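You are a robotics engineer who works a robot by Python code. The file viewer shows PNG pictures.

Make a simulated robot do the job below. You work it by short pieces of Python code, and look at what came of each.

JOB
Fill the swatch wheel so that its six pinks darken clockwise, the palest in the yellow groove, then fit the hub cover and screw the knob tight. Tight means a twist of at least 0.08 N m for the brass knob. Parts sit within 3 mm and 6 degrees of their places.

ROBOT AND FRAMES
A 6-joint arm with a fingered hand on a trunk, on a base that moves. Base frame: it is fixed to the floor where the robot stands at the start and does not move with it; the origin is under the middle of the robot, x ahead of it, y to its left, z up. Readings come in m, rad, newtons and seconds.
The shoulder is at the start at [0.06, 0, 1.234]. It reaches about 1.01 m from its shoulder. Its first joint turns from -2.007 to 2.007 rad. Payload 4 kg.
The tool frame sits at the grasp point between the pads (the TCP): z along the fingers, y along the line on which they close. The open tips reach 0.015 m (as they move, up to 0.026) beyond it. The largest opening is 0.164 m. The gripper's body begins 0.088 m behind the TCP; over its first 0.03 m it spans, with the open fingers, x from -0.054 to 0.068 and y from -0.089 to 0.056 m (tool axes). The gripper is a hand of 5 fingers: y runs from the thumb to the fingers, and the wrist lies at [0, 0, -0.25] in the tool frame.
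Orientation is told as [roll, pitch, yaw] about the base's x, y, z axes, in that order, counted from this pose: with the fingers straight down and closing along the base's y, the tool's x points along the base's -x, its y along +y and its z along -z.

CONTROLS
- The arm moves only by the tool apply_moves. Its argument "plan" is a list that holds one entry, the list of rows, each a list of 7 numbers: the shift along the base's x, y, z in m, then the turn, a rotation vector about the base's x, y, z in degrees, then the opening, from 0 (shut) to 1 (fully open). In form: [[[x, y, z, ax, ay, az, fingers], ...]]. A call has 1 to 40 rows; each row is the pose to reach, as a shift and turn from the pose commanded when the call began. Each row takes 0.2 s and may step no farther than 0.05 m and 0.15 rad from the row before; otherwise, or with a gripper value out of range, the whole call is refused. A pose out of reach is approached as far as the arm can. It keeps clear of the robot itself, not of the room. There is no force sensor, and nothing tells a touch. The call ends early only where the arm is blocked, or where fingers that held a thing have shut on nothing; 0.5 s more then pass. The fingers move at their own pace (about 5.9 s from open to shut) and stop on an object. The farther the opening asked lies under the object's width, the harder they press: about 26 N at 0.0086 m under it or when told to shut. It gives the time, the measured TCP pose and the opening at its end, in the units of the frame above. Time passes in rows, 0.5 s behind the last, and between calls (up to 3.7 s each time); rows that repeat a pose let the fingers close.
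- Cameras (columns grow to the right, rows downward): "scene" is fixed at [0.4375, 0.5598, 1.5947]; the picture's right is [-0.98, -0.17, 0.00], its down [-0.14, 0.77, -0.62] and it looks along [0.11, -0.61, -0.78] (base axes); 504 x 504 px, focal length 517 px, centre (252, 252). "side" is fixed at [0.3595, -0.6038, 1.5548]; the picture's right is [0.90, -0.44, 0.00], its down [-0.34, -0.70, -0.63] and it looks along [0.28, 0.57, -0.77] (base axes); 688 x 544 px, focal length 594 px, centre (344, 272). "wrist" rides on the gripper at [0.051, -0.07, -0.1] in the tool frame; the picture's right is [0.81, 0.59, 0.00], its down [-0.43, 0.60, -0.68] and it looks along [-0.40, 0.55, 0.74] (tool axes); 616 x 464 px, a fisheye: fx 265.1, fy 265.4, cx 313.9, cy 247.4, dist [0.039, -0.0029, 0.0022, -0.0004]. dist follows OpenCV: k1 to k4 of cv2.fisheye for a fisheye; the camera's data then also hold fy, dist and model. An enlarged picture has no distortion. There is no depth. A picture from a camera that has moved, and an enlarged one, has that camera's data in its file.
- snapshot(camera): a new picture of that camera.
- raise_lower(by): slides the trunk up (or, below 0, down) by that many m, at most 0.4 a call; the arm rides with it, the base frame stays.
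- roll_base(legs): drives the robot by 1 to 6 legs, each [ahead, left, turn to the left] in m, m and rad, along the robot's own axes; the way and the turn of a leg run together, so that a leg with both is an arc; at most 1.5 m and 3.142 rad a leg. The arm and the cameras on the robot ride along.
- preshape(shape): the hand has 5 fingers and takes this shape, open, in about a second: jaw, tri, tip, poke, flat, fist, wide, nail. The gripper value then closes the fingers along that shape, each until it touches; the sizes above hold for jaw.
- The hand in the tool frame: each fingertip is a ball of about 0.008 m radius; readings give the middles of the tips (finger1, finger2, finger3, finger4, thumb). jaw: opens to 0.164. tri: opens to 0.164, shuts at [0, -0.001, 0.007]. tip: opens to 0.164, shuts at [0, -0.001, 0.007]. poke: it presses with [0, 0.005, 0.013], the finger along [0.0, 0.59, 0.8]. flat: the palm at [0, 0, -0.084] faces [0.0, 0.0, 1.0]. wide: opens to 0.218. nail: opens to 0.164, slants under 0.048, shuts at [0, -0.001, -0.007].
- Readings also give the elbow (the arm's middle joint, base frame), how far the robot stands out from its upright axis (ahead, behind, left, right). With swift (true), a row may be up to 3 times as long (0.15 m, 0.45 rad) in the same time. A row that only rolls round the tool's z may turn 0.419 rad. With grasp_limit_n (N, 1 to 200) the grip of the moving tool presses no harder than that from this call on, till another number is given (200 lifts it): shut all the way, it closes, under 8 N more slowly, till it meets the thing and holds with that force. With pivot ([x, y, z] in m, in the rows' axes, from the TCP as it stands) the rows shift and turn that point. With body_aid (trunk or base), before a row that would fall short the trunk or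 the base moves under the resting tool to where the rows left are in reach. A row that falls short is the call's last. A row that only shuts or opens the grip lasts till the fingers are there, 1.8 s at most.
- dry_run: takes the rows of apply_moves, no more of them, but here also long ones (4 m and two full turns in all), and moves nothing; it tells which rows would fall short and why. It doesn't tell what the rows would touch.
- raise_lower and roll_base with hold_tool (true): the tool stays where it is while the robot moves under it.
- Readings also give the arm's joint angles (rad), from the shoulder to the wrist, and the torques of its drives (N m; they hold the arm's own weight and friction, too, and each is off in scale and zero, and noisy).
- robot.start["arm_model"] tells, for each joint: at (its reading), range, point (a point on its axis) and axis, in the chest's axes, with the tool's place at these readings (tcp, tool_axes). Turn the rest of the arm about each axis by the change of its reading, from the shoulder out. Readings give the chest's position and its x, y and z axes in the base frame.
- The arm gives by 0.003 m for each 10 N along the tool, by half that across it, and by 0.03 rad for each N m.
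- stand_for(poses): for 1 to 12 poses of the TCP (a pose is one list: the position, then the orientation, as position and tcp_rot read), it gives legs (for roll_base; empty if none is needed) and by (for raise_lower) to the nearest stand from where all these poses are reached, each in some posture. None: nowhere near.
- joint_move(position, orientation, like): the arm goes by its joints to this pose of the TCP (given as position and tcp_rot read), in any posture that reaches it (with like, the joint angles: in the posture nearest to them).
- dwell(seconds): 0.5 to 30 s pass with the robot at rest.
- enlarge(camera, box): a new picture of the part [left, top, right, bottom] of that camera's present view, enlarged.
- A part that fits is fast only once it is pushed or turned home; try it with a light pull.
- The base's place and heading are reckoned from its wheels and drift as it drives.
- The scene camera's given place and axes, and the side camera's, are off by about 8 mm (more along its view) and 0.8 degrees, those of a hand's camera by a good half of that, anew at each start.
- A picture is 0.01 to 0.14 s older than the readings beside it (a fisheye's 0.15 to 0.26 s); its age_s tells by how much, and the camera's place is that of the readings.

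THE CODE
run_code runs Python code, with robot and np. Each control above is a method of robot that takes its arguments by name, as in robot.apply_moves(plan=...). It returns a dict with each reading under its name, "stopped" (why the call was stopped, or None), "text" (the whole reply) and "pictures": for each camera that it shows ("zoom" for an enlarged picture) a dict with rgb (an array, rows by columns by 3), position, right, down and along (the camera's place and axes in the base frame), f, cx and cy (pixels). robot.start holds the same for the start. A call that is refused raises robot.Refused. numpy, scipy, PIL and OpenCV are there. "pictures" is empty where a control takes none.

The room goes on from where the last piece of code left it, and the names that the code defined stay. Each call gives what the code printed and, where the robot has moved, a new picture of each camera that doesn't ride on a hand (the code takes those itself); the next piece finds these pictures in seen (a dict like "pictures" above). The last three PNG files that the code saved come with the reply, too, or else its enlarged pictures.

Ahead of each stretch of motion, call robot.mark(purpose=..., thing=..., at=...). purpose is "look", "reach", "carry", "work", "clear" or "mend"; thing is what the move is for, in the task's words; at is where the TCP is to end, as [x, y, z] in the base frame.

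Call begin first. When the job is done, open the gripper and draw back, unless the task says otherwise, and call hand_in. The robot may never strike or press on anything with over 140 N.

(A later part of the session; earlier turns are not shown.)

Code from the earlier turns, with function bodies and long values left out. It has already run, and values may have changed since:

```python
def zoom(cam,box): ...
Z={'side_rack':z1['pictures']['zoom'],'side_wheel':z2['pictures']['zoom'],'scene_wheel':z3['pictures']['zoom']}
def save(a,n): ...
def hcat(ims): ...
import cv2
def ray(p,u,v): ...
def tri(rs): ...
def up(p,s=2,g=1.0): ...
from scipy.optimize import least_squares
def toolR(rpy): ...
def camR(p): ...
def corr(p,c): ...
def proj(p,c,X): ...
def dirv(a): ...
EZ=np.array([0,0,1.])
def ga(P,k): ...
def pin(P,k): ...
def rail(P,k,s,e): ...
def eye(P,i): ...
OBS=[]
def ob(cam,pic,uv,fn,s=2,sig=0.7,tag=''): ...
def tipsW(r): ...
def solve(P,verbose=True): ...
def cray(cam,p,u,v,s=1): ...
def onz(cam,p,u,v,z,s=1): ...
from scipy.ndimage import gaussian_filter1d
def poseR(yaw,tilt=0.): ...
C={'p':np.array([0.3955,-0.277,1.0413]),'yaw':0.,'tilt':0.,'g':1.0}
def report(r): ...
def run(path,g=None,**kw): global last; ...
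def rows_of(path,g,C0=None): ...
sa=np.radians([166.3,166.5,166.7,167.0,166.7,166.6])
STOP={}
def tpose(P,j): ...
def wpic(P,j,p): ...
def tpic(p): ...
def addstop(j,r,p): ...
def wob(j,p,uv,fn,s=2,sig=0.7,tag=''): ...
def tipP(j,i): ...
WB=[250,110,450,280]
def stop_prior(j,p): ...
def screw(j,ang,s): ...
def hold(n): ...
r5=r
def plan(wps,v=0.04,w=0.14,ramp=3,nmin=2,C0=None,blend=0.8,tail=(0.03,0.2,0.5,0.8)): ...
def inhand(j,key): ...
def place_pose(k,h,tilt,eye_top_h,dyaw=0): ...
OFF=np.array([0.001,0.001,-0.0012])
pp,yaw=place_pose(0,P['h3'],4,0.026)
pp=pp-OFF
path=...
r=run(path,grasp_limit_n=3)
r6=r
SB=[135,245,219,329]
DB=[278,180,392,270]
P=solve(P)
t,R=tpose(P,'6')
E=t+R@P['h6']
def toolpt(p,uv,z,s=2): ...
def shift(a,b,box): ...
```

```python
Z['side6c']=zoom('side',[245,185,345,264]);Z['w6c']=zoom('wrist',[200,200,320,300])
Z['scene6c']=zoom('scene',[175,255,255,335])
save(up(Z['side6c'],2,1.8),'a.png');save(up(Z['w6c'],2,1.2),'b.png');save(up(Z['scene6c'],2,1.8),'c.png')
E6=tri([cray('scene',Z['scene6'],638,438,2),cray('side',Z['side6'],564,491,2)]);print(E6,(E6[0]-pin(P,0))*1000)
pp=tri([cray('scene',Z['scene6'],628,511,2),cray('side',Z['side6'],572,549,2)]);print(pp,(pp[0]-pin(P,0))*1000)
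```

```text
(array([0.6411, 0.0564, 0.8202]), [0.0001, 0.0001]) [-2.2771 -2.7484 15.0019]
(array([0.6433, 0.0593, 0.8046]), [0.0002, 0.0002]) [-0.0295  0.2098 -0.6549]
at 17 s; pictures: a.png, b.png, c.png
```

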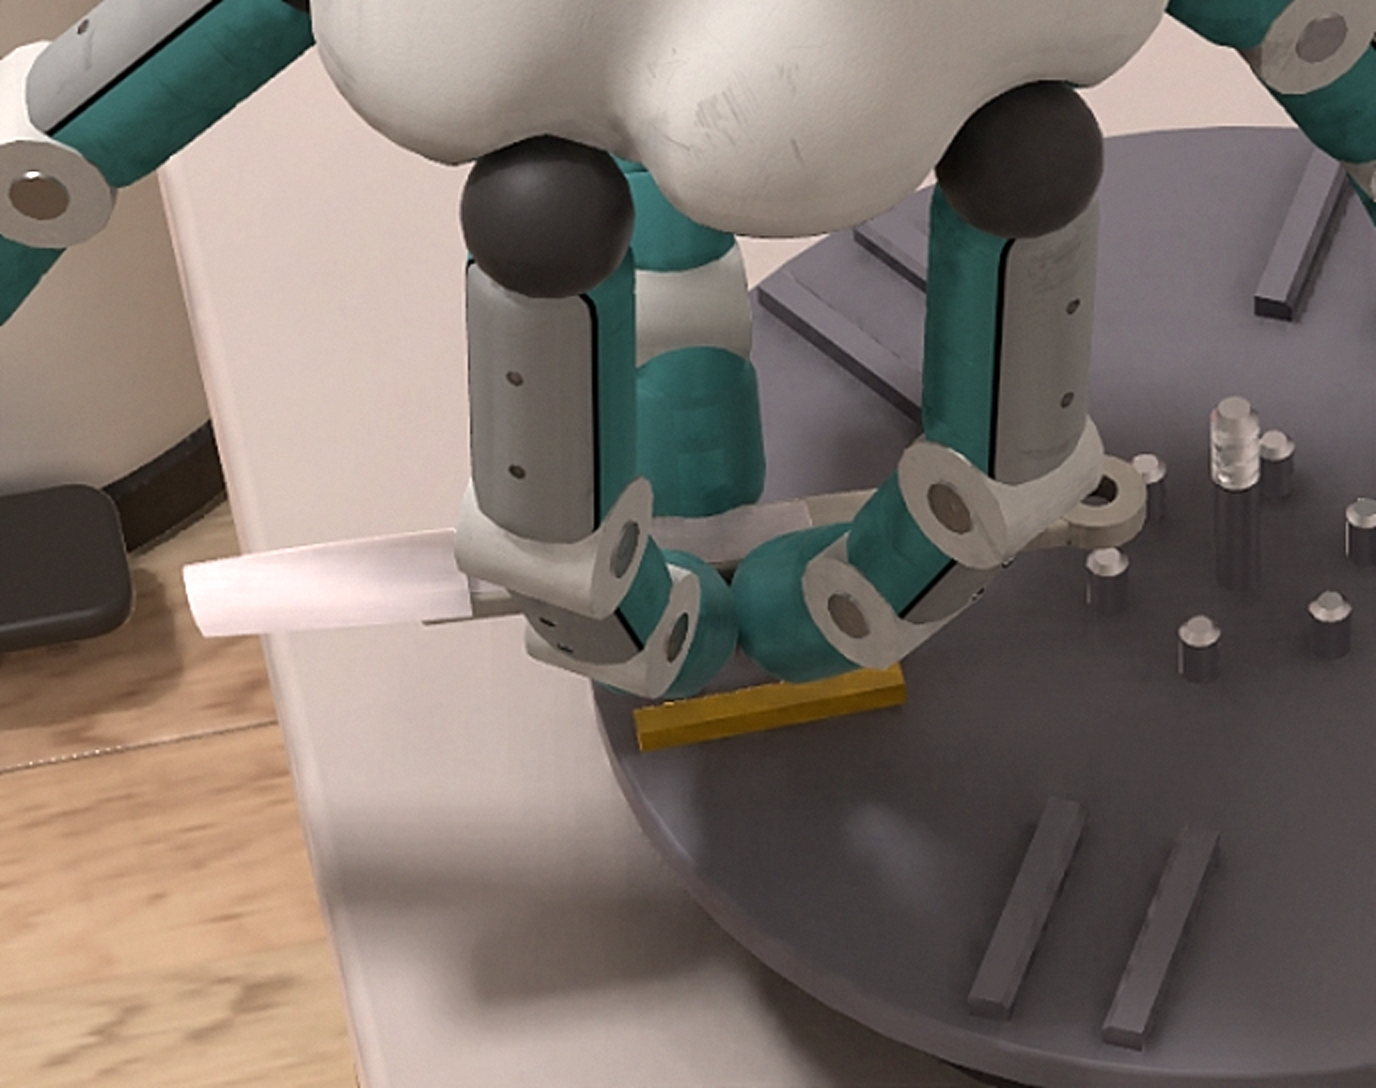

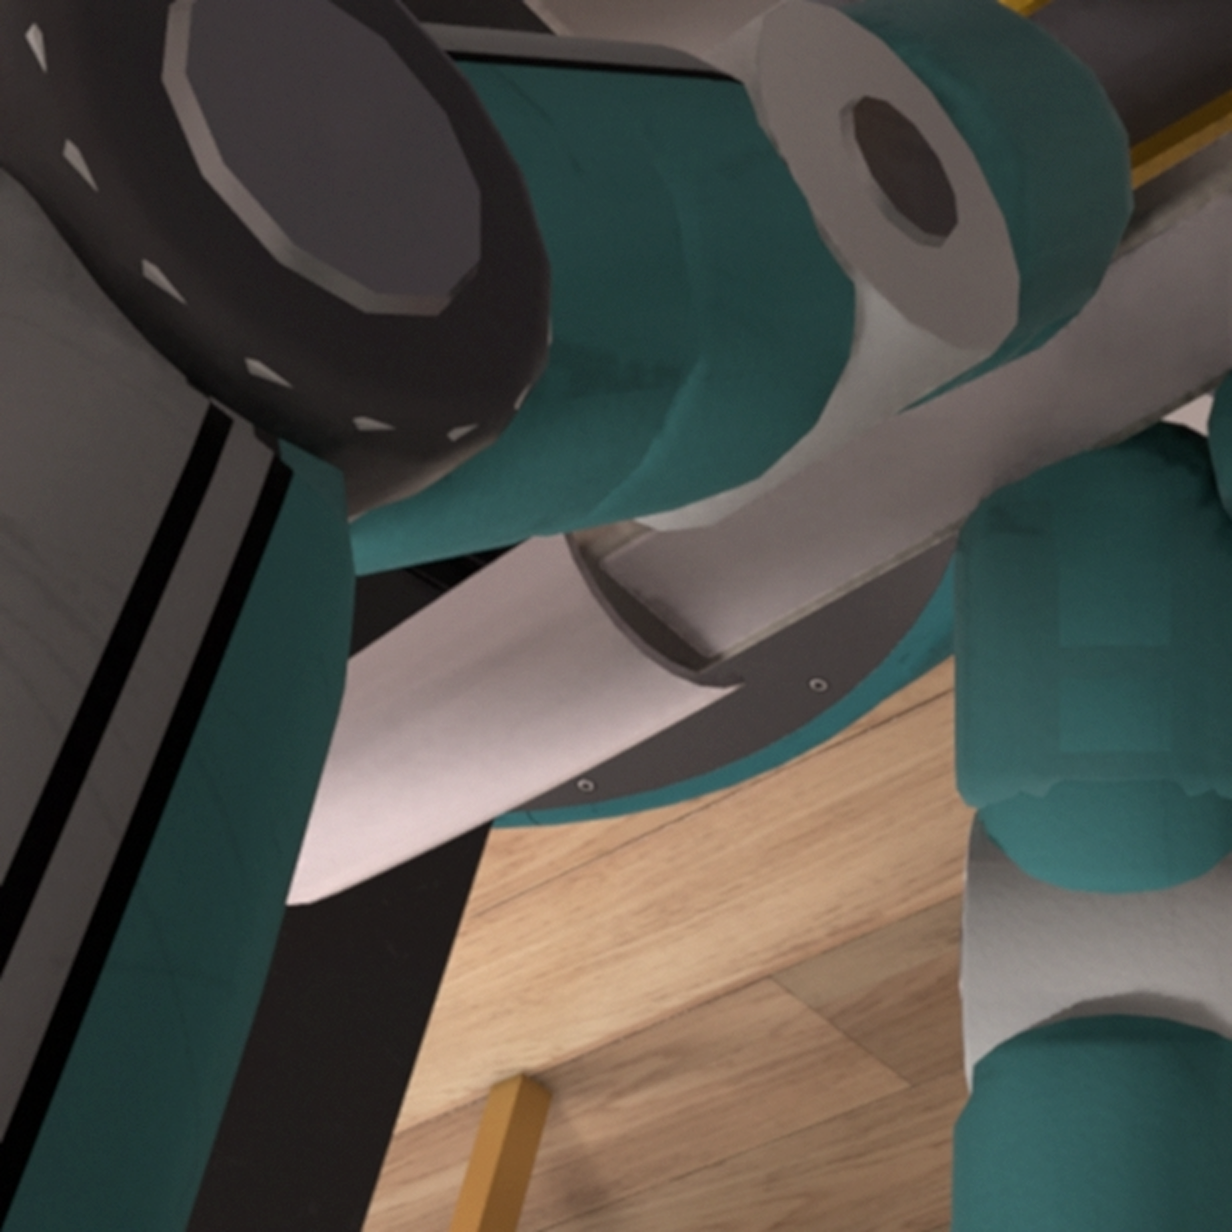

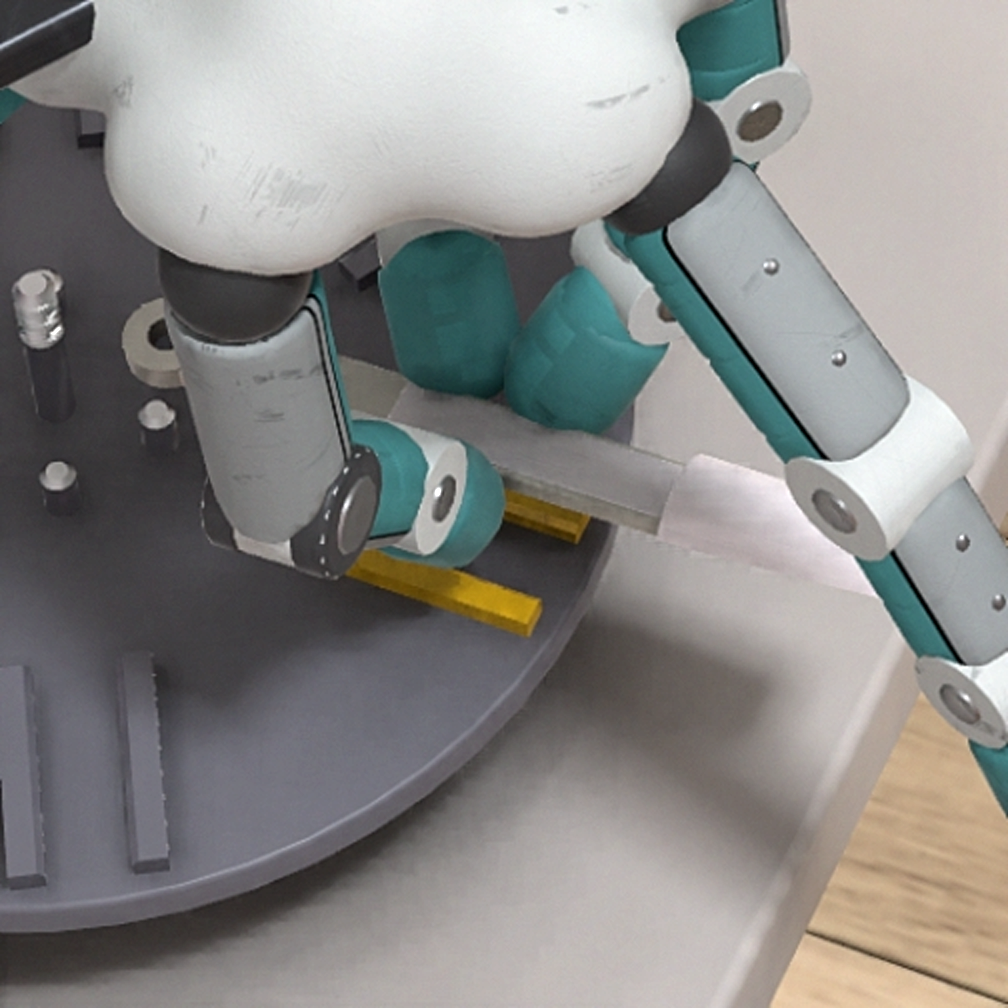

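```python
a=P['ra'][0];B=np.array([dirv(a),dirv(a+np.pi/2),EZ])
N5=tri([cray('side',Z['side_st'],497,866,2),cray('scene',Z['scene_rack'],802,230,2),cray('wrist',wpic(P,'0',Z['w0_st']),730,428,2)]);print(N5,B@(N5[0]-eye(P,5))*1000)
N=tri([cray('side',Z['side6c'],471,617,2),cray('scene',Z['scene6c'],695,455,2)])
def GB(k): a=ga(P,k);return np.array([dirv(a),dirv(a+np.pi/2),EZ])
print(N,GB(0)@(N[0]-E6[0])*1000)
for z in (.003,.004,.005,.006): print(z,toolpt(Z['w6'],(827.5,545),z)*1000,toolpt(Z['w6'],(447,762),z)*1000,toolpt(Z['w6c'],(659,609),z)*1000)
```

```text
(array([ 0.506 , -0.3685,  0.7804]), [0.0002, 0.0003, 0.0003]) [80.0085  7.6955 -0.1148]
(array([0.5617, 0.0666, 0.8248]), [0.0005, 0.0005]) [79.8106  5.967   4.5957]
0.003 [47.9443 -2.8164  3.    ] [12.9307 -3.4989  3.    ] [-28.9445  -4.2645   3.    ]
0.004 [47.9268 -2.2067  4.    ] [12.5651 -2.896   4.    ] [-29.7265  -3.6692   4.    ]
0.005 [47.9093 -1.5971  5.    ] [12.1994 -2.2932  5.    ] [-30.5085  -3.074    5.    ]
0.006 [47.8918 -0.9874  6.    ] [11.8338 -1.6903  6.    ] [-31.2905  -2.4787   6.    ]
at 17 s; pictures: none, as the robot has not moved
```

```python
H=np.array([.0479,-.0016,.005])
def eye_move(dE,dyaw=0,tilt=None,h=None):
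    h=H if h is None else h
    tilt=C['tilt'] if tilt is None else tilt
    yaw=C['yaw']+dyaw
    return C['p']+poseR(C['yaw'],C['tilt'])@h+np.asarray(dE)-poseR(yaw,tilt)@h,yaw,tilt
r=run(plan([eye_move([.0023,.0028,-.0095],1.1,6.5)],v=0.004,w=0.02,ramp=2,tail=(0.05,0.4)));r7=r;print(r['fingertips'])
def shots(j,sb=None,db=None):
    Z['w'+j]=zoom('wrist',WB);save(up(Z['w'+j],2,1.6),'a.png')
    Z['scene'+j]=zoom('scene',sb or SB);Z['side'+j]=zoom('side',db or DB)
    save(up(Z['scene'+j],2,1.9),'b.png');save(up(Z['side'+j],2,1.9),'c.png')
shots('7')
```

```text
t 17.8 stopped None pos [0.5958, 0.0667, 0.8225] err mm [-0.2165  0.8613 -0.4248] rot err [-0.   -0.32 -0.01] open 0.0091
   q [-0.108, 0.99, 0.0, 1.593, 0.054, 0.66, 1.813] tau [-0.24, -22.58, -1.9, -5.87, 0.14, 0.1, 0.09]
[[0.1009, -0.0326, -0.0024], [0.0077, 0.0109, 0.0074], [-0.0077, 0.011, 0.0075], [-0.1022, -0.0331, -0.0016], [0.0002, -0.0133, 0.0069]]
at 18 s; pictures: scene, side, a.png, b.png, c.png
```

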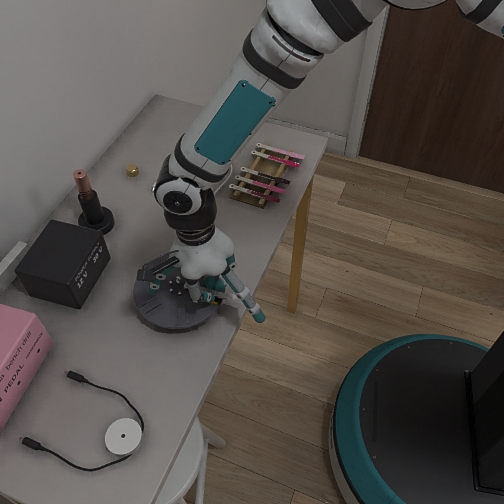

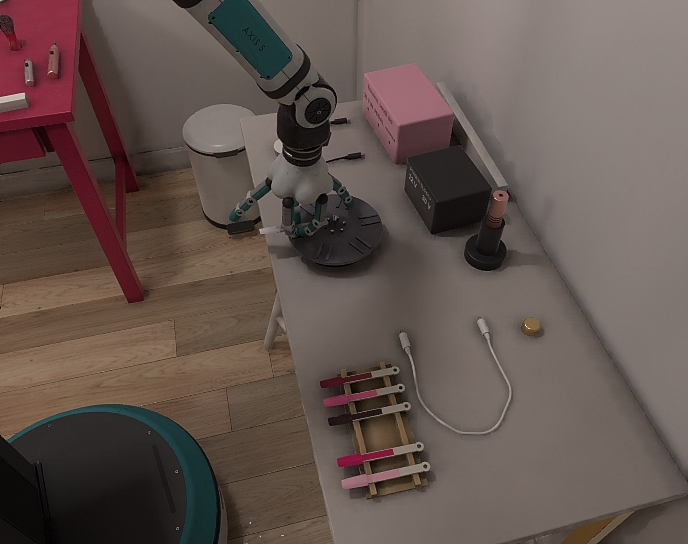

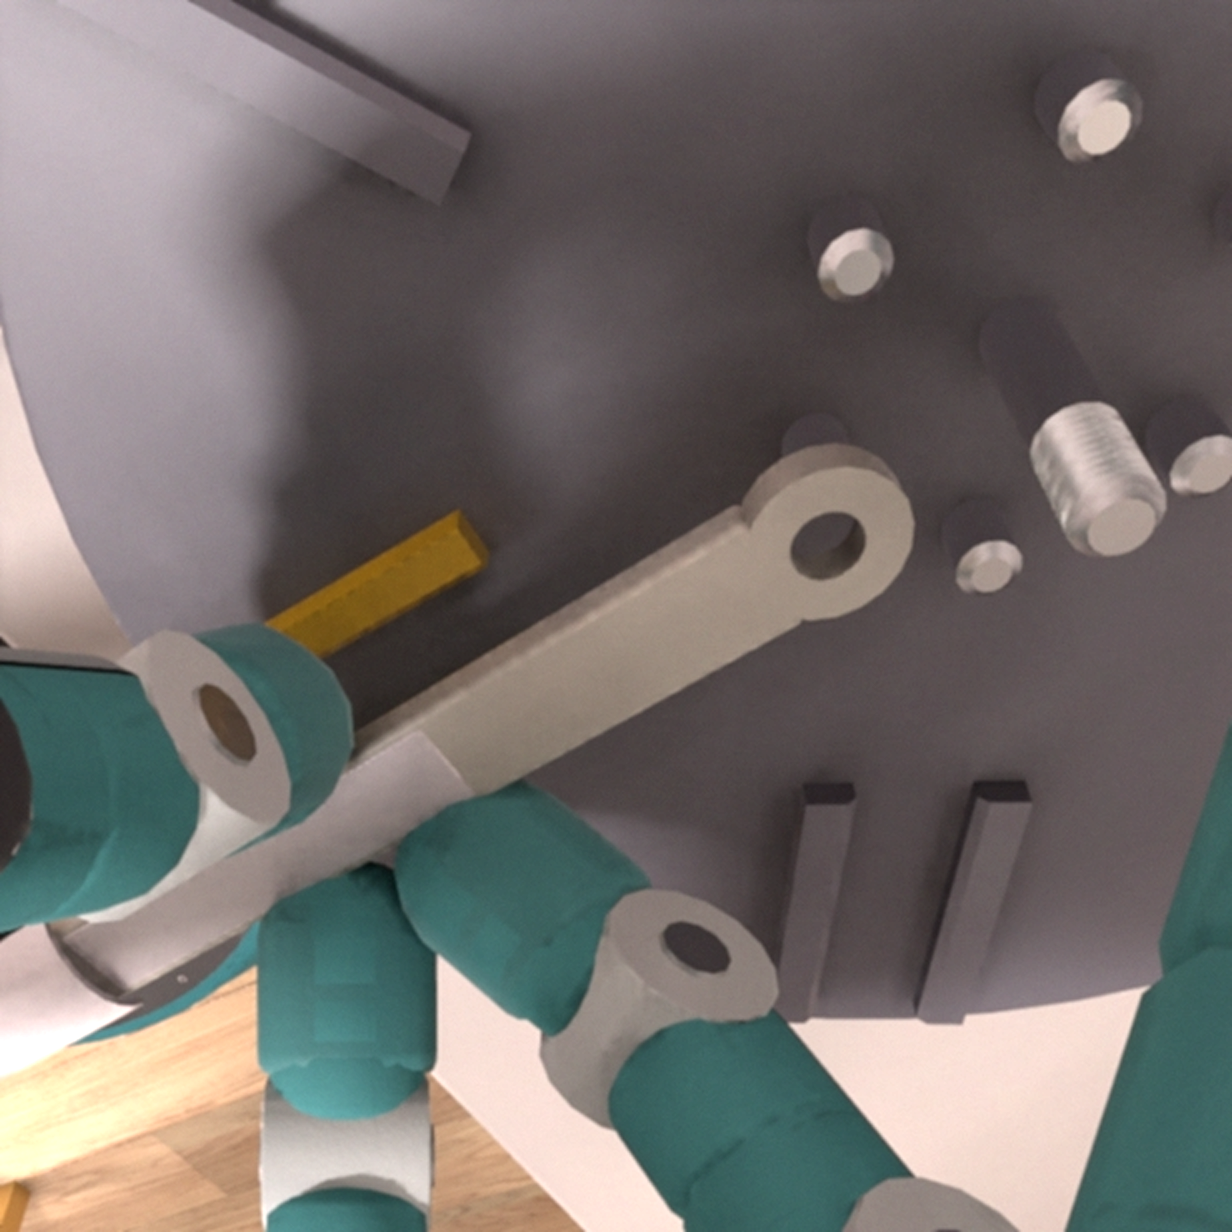

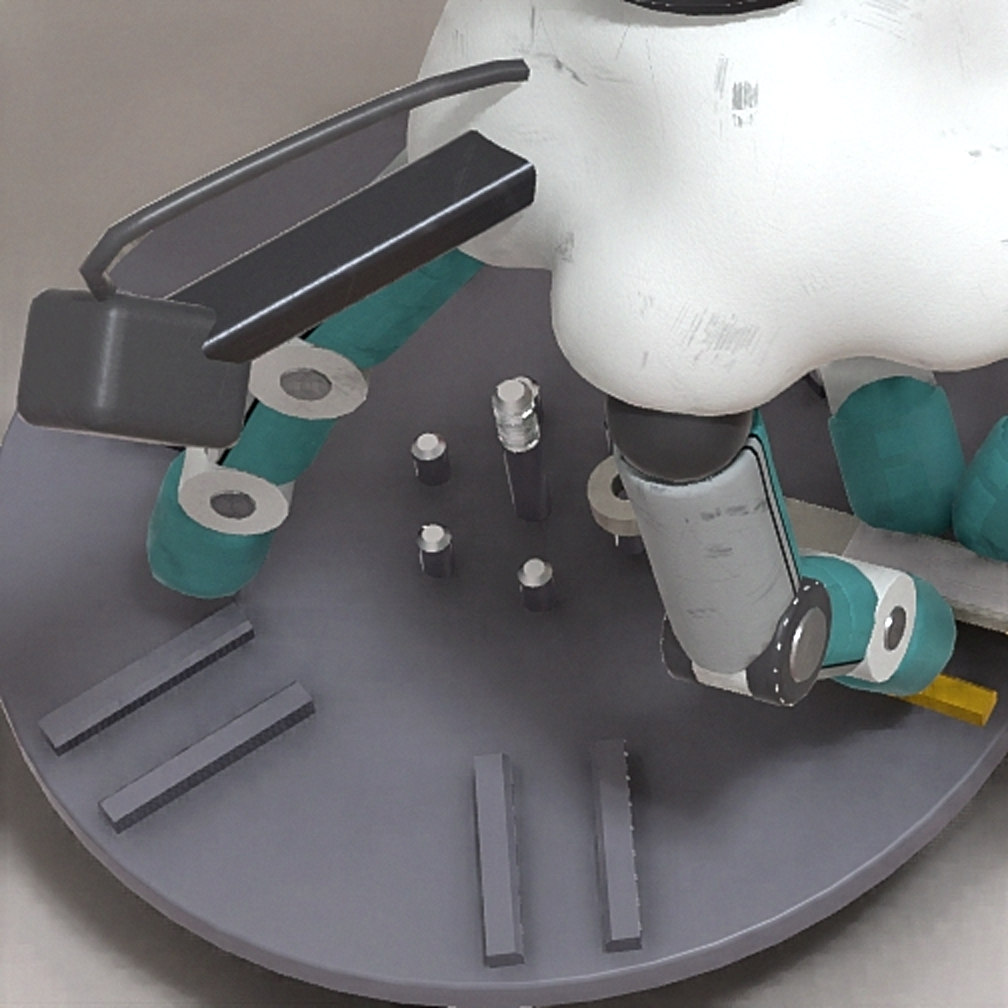

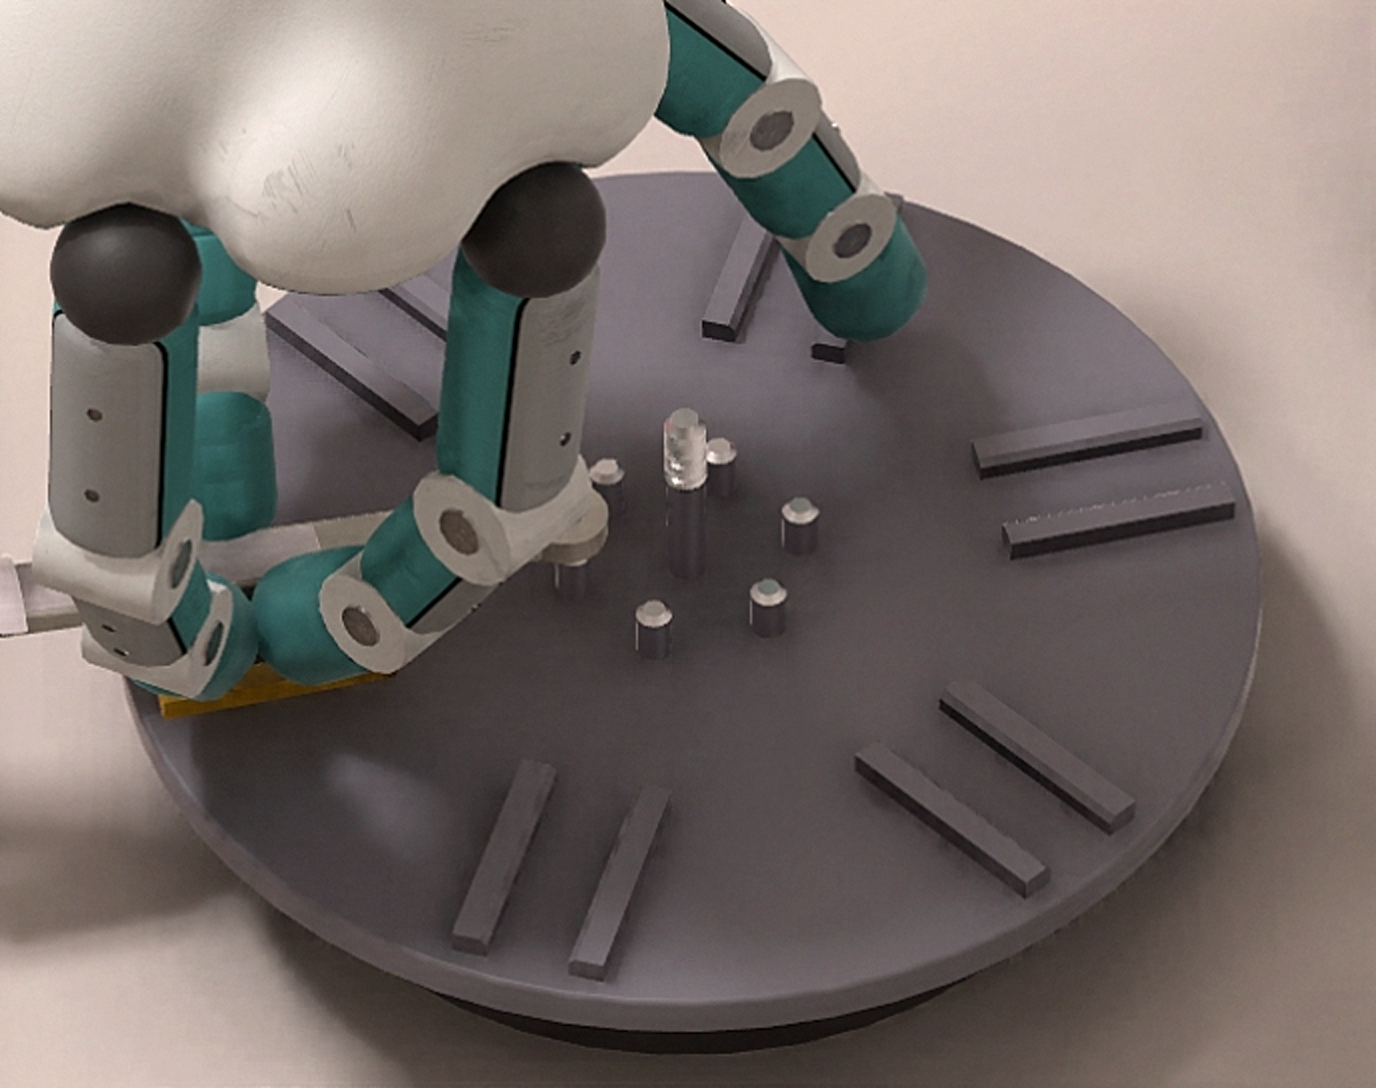

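```python
OBS[:]=[(o[0],o[1],o[2],o[3],3,o[5]) if (o[5]=='h' and o[0]!='wrist') else o for o in OBS]
addstop('7',r7,Z['w7'])
for k,uv in {1:(857,271),2:(1104,127),4:(1207,470),5:(992,573)}.items(): wob('7',Z['w7'],uv,lambda P,k=k:pin(P,k),sig=1,tag='pin6')
wob('7',Z['w7'],(1121,526),lambda P:P['wc']+EZ*P['wd'][2],sig=1,tag='post6')
for s,e,uv in [(-1,0,(827,803)),(1,0,(1003,802)),(-1,1,(789,1023)),(1,1,(943,1023))]: wob('7',Z['w7'],uv,lambda P,s=s,e=e:rail(P,5,s,e),sig=1.5,tag='rail6')
wob('7',Z['w7'],(828,546),inhand('7','h6'),sig=1,tag='h7');ob('scene',Z['scene7'],(629,490),inhand('7','h6'),sig=1.5,tag='h7');ob('side',Z['side7'],(565,513),inhand('7','h6'),sig=1.5,tag='h7')
for k,uv in {0:(628,511),1:(535,567),2:(433,532),3:(427,441)}.items(): ob('scene',Z['scene6'],uv,lambda P,k=k:pin(P,k),sig=.5,tag='pin')
for k,uv in enumerate([(360,631),(447,423),(738,370),(944,522),(863,733),(569,788)]): ob('side',Z['side_hub'],uv,lambda P,k=k:pin(P,k),sig=1,tag='pinz')
P=solve(P,False);print(P['h6'],P['wc'],P['wd'],P['wrist'])
t,R=tpose(P,'7');E=t+R@P['h6'];print('eye-pin',(E-pin(P,0))*1000,'true-cmd',(t-C['p'])*1000)
E7=tri([cray('scene',Z['scene7'],629,490,2),cray('side',Z['side7'],565,513,2)]);print(E7,(E7[0]-pin(P,0))*1000)
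print('tail',GB(0)@(t+R@toolpt(Z['w6c'],(659,609),P['h6'][2]+.0007)-pin(P,0))*1000)
print('tips above face',((t+np.array(r7['fingertips'])@R.T)[:,2]-P['wc'][2])*1000)
```

```text
[ 0.0479 -0.0016  0.0052] [0.6599 0.0561 0.7969] [0.0169 0.008  0.0303 0.046  0.0798 0.0086 0.0033] [ 0.0023  0.0029  0.0053 -0.0035 -0.0034  0.0056]
eye-pin [-1.088  -0.1982  7.3552] true-cmd [-0.3948  0.3673 -0.3357]
(array([0.6425, 0.0603, 0.8116]), [0.0001, 0.0001]) [-0.7928  0.8687  6.6239]
tail [79.6079  1.0312 15.1919]
tips above face [17.1732 17.4633 19.0277 38.3223 18.7913]
at 18 s; pictures: none, as the robot has not moved
```

```python
r=run(plan([eye_move([.001,-.0002,-.0018],-0.2),eye_move([.001,-.0002,-.0058],-0.2)],v=0.002,w=0.02,ramp=1,tail=(0.05,0.4),blend=0.3));r8=r;print(r['fingertips'])
shots('8')
```

```text
t 18.9 stopped None pos [0.5974, 0.0651, 0.8165] err mm [ 0.3593 -0.7012 -0.6248] rot err [-0.   -0.32  0.19] open 0.0091
   q [-0.106, 1.005, 0.0, 1.58, 0.054, 0.658, 1.812] tau [0.21, -23.28, -1.83, -5.75, 0.16, 0.06, 0.05]
[[0.1009, -0.0326, -0.0024], [0.0077, 0.0109, 0.0074], [-0.0077, 0.011, 0.0075], [-0.1022, -0.0331, -0.0016], [0.0002, -0.0133, 0.0069]]
at 19 s; pictures: scene, side, a.png, b.png, c.png
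```

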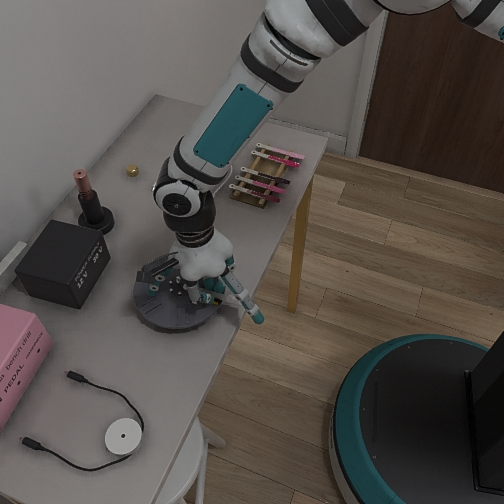

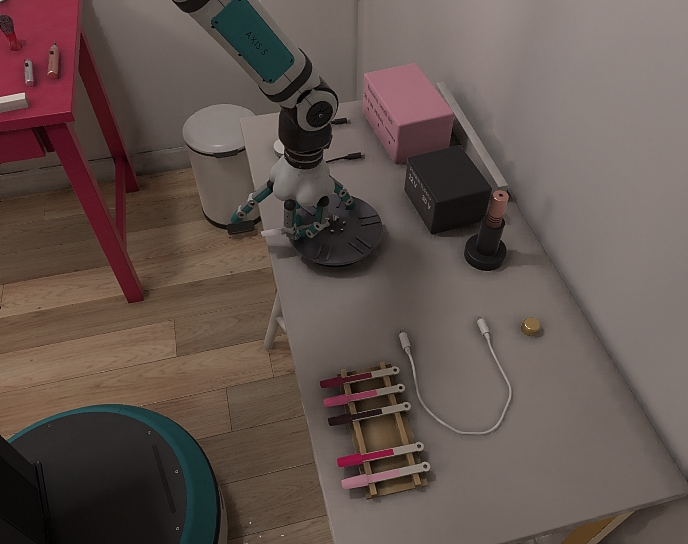

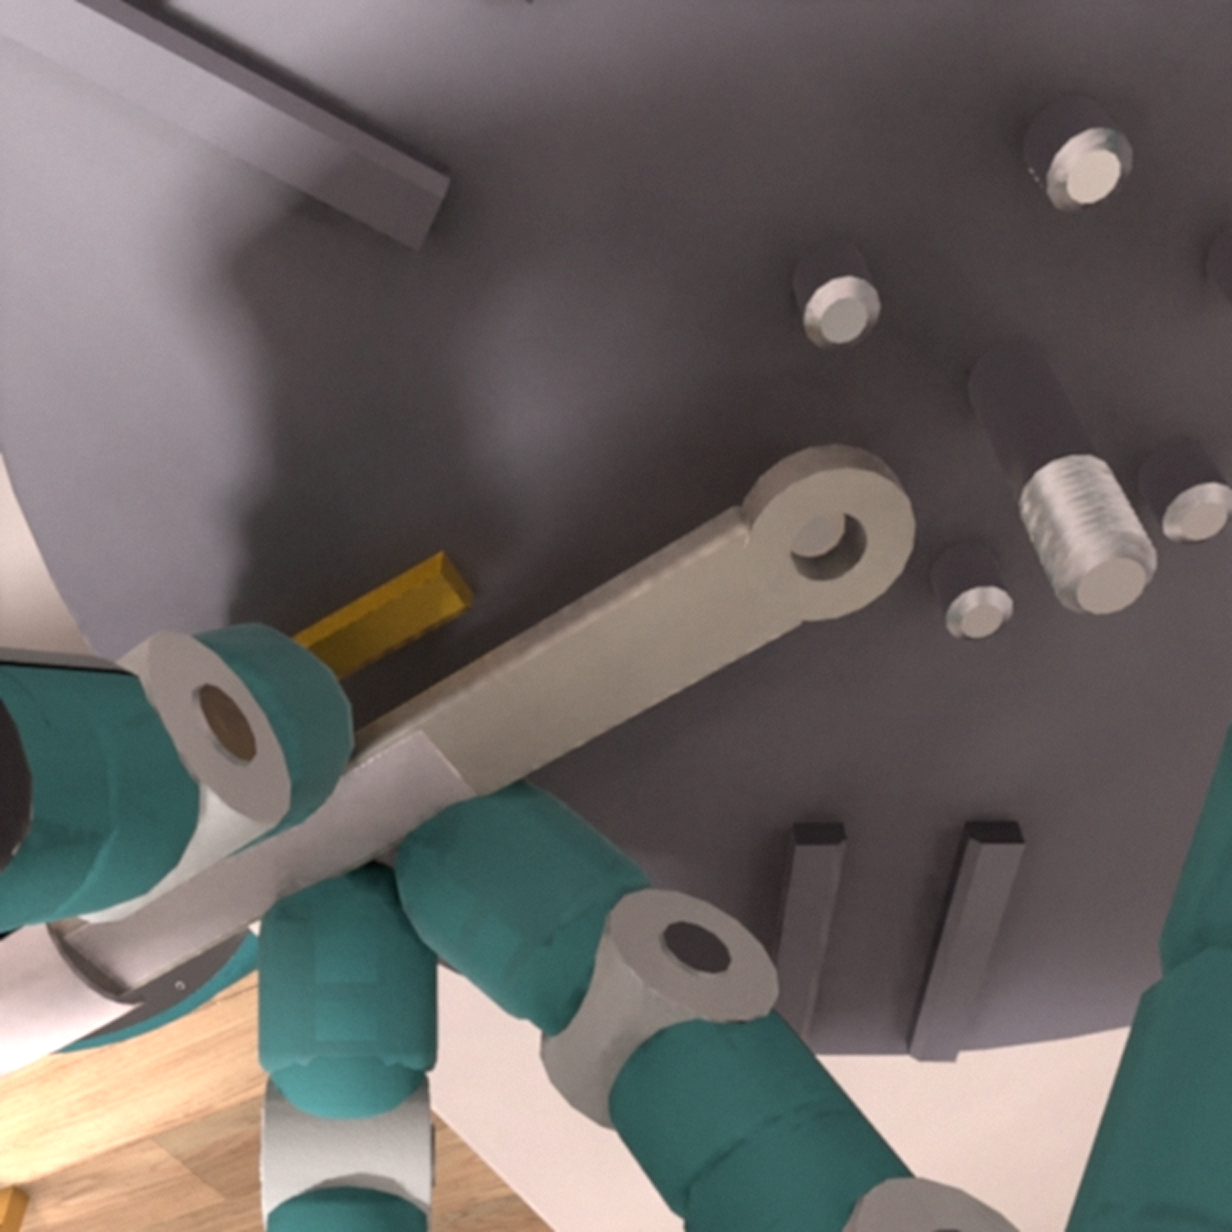

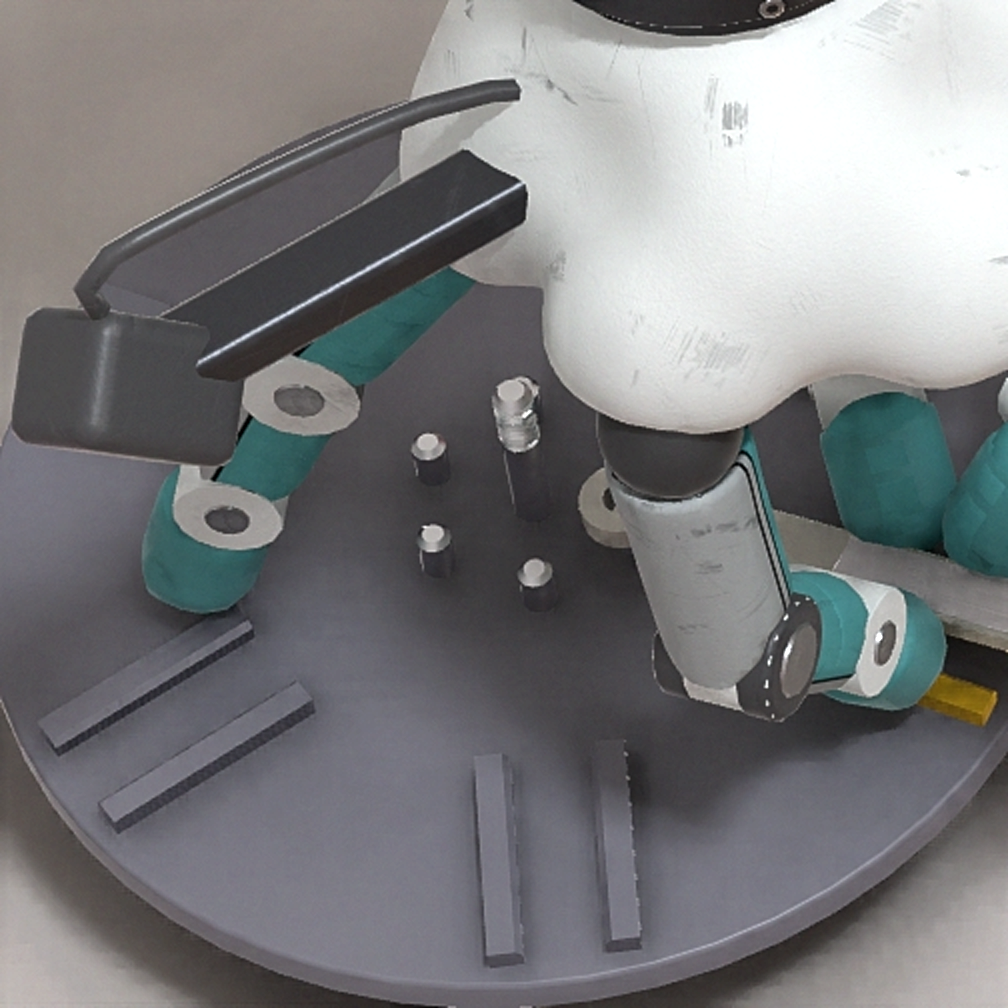

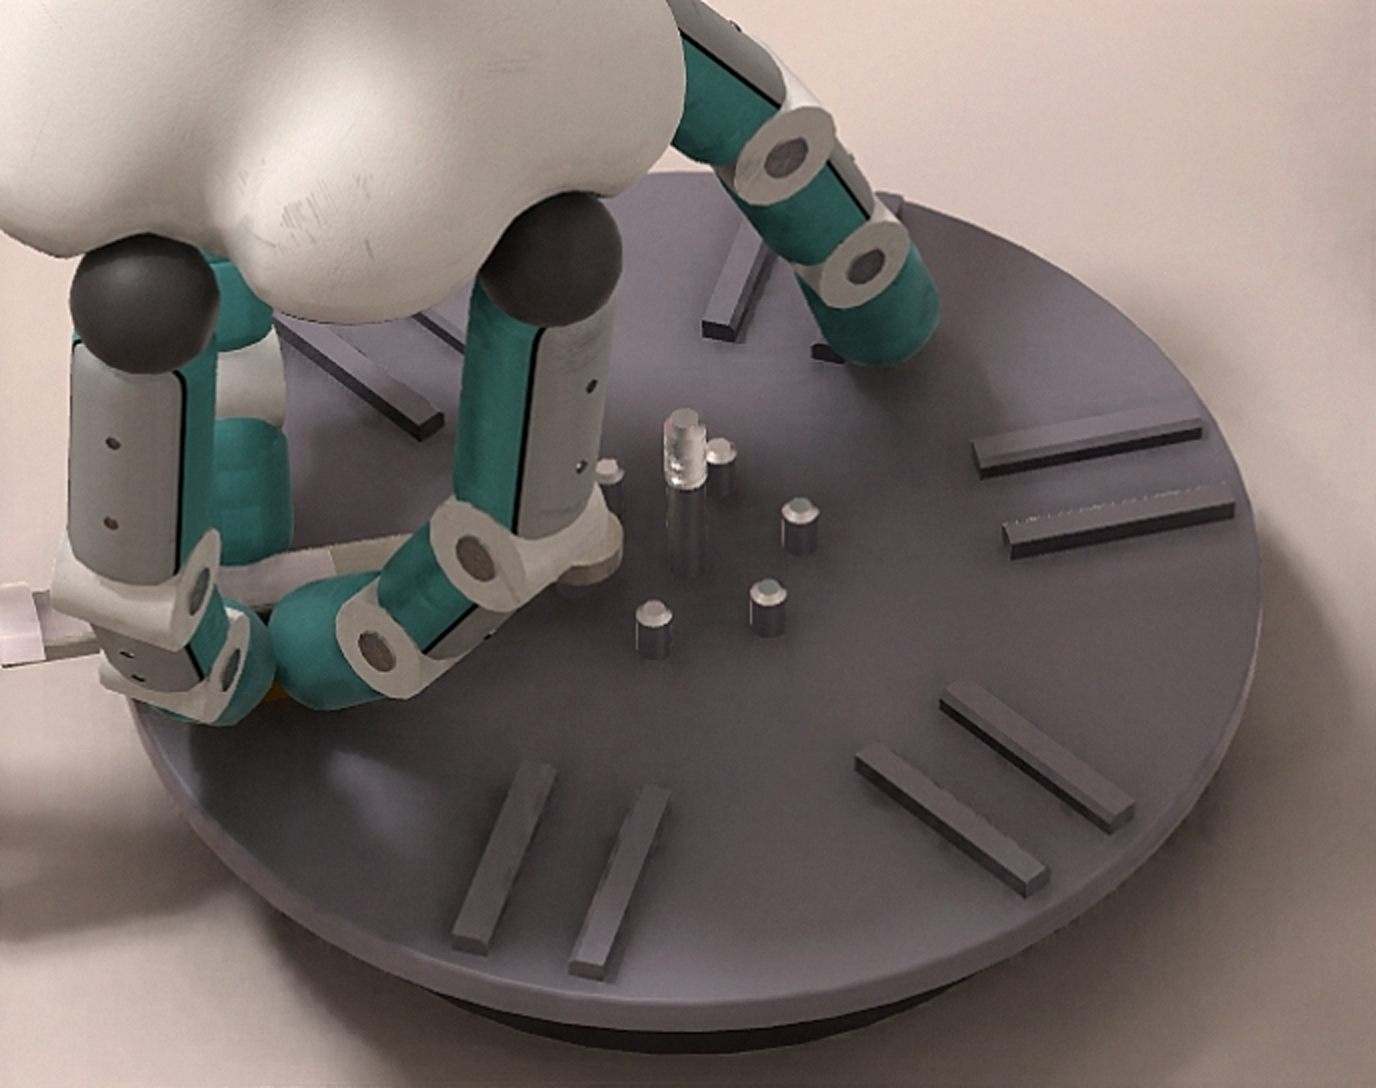

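```python
def locate(r,p,obs,verbose=True):
    STOP['x']=r;pr=stop_prior('x',p);Q=dict(P)
    def res(d):
        Q['Tx']=d;w=wpic(Q,'x',p)
        return np.concatenate([pr(Q)]+[(proj(w,P['wrist'],X)-np.array(uv)/2)/1.0 for X,uv in obs])
    s=least_squares(res,np.zeros(6),x_scale=.01);Q['Tx']=s.x;t,R=tpose(Q,'x')
    if verbose: print('locate res',np.abs(s.fun[12:]).max().round(1),'true-cmd',(t-C['p'])*1000,'true-read',s.x[:3]*1000)
    return t,R
post=lambda: P['wc']+EZ*P['wd'][2]
t,R=locate(r8,Z['w8'],[(pin(P,1),(844,320)),(pin(P,2),(1094,177)),(pin(P,4),(1202,518)),(pin(P,5),(982,619)),(post(),(1111,585))])
print('eye',GB(0)@(t+R@H-pin(P,0))*1000,'tail',GB(0)@(t+R@toolpt(Z['w6c'],(659,609),.0057)-pin(P,0))*1000)
E=tri([cray('scene',Z['scene8'],620,505,2),cray('side',Z['side8'],580,539,2)]);print(GB(0)@(E[0]-pin(P,0))*1000)
print('tips above face',((t+np.array(r8['fingertips'])@R.T)[:,2]-P['wc'][2])*1000)
```

```text
locate res 0.8 true-cmd [0.5903 0.4922 0.7613] true-read [0.2311 1.1934 1.3862]
eye [-0.9653 -0.129   2.7911] tail [77.517   0.4526 10.6496]
[-1.1603 -0.4175  1.0453]
tips above face [12.4188 12.7607 14.3315 33.6518 14.0847]
at 19 s; pictures: none, as the robot has not moved
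```

```python
q=eye_move(GB(0).T@np.array([.0008,0.0001,-.0004]))
path=np.array([np.r_[q[0],q[1],q[2]]]*2)
r=run(path,[0,0.105]);print(r['fingertips'])
shots('9')
```

```text
t 20.6 stopped None pos [0.5961, 0.0656, 0.8162] err mm [-0.137  -0.2641 -0.5248] rot err [-0.   -0.32  0.19] open 0.0174
   q [-0.105, 1.004, 0.0, 1.587, 0.054, 0.654, 1.812] tau [0.06, -23.11, -1.98, -5.84, 0.17, 0.13, 0.03]
[[0.1111, -0.036, -0.0094], [0.0097, 0.0128, 0.0068], [-0.0098, 0.0126, 0.0062], [-0.1119, -0.0357, -0.0097], [0.0005, -0.0172, 0.0073]]
at 21 s; pictures: scene, side, a.png, b.png, c.png
```

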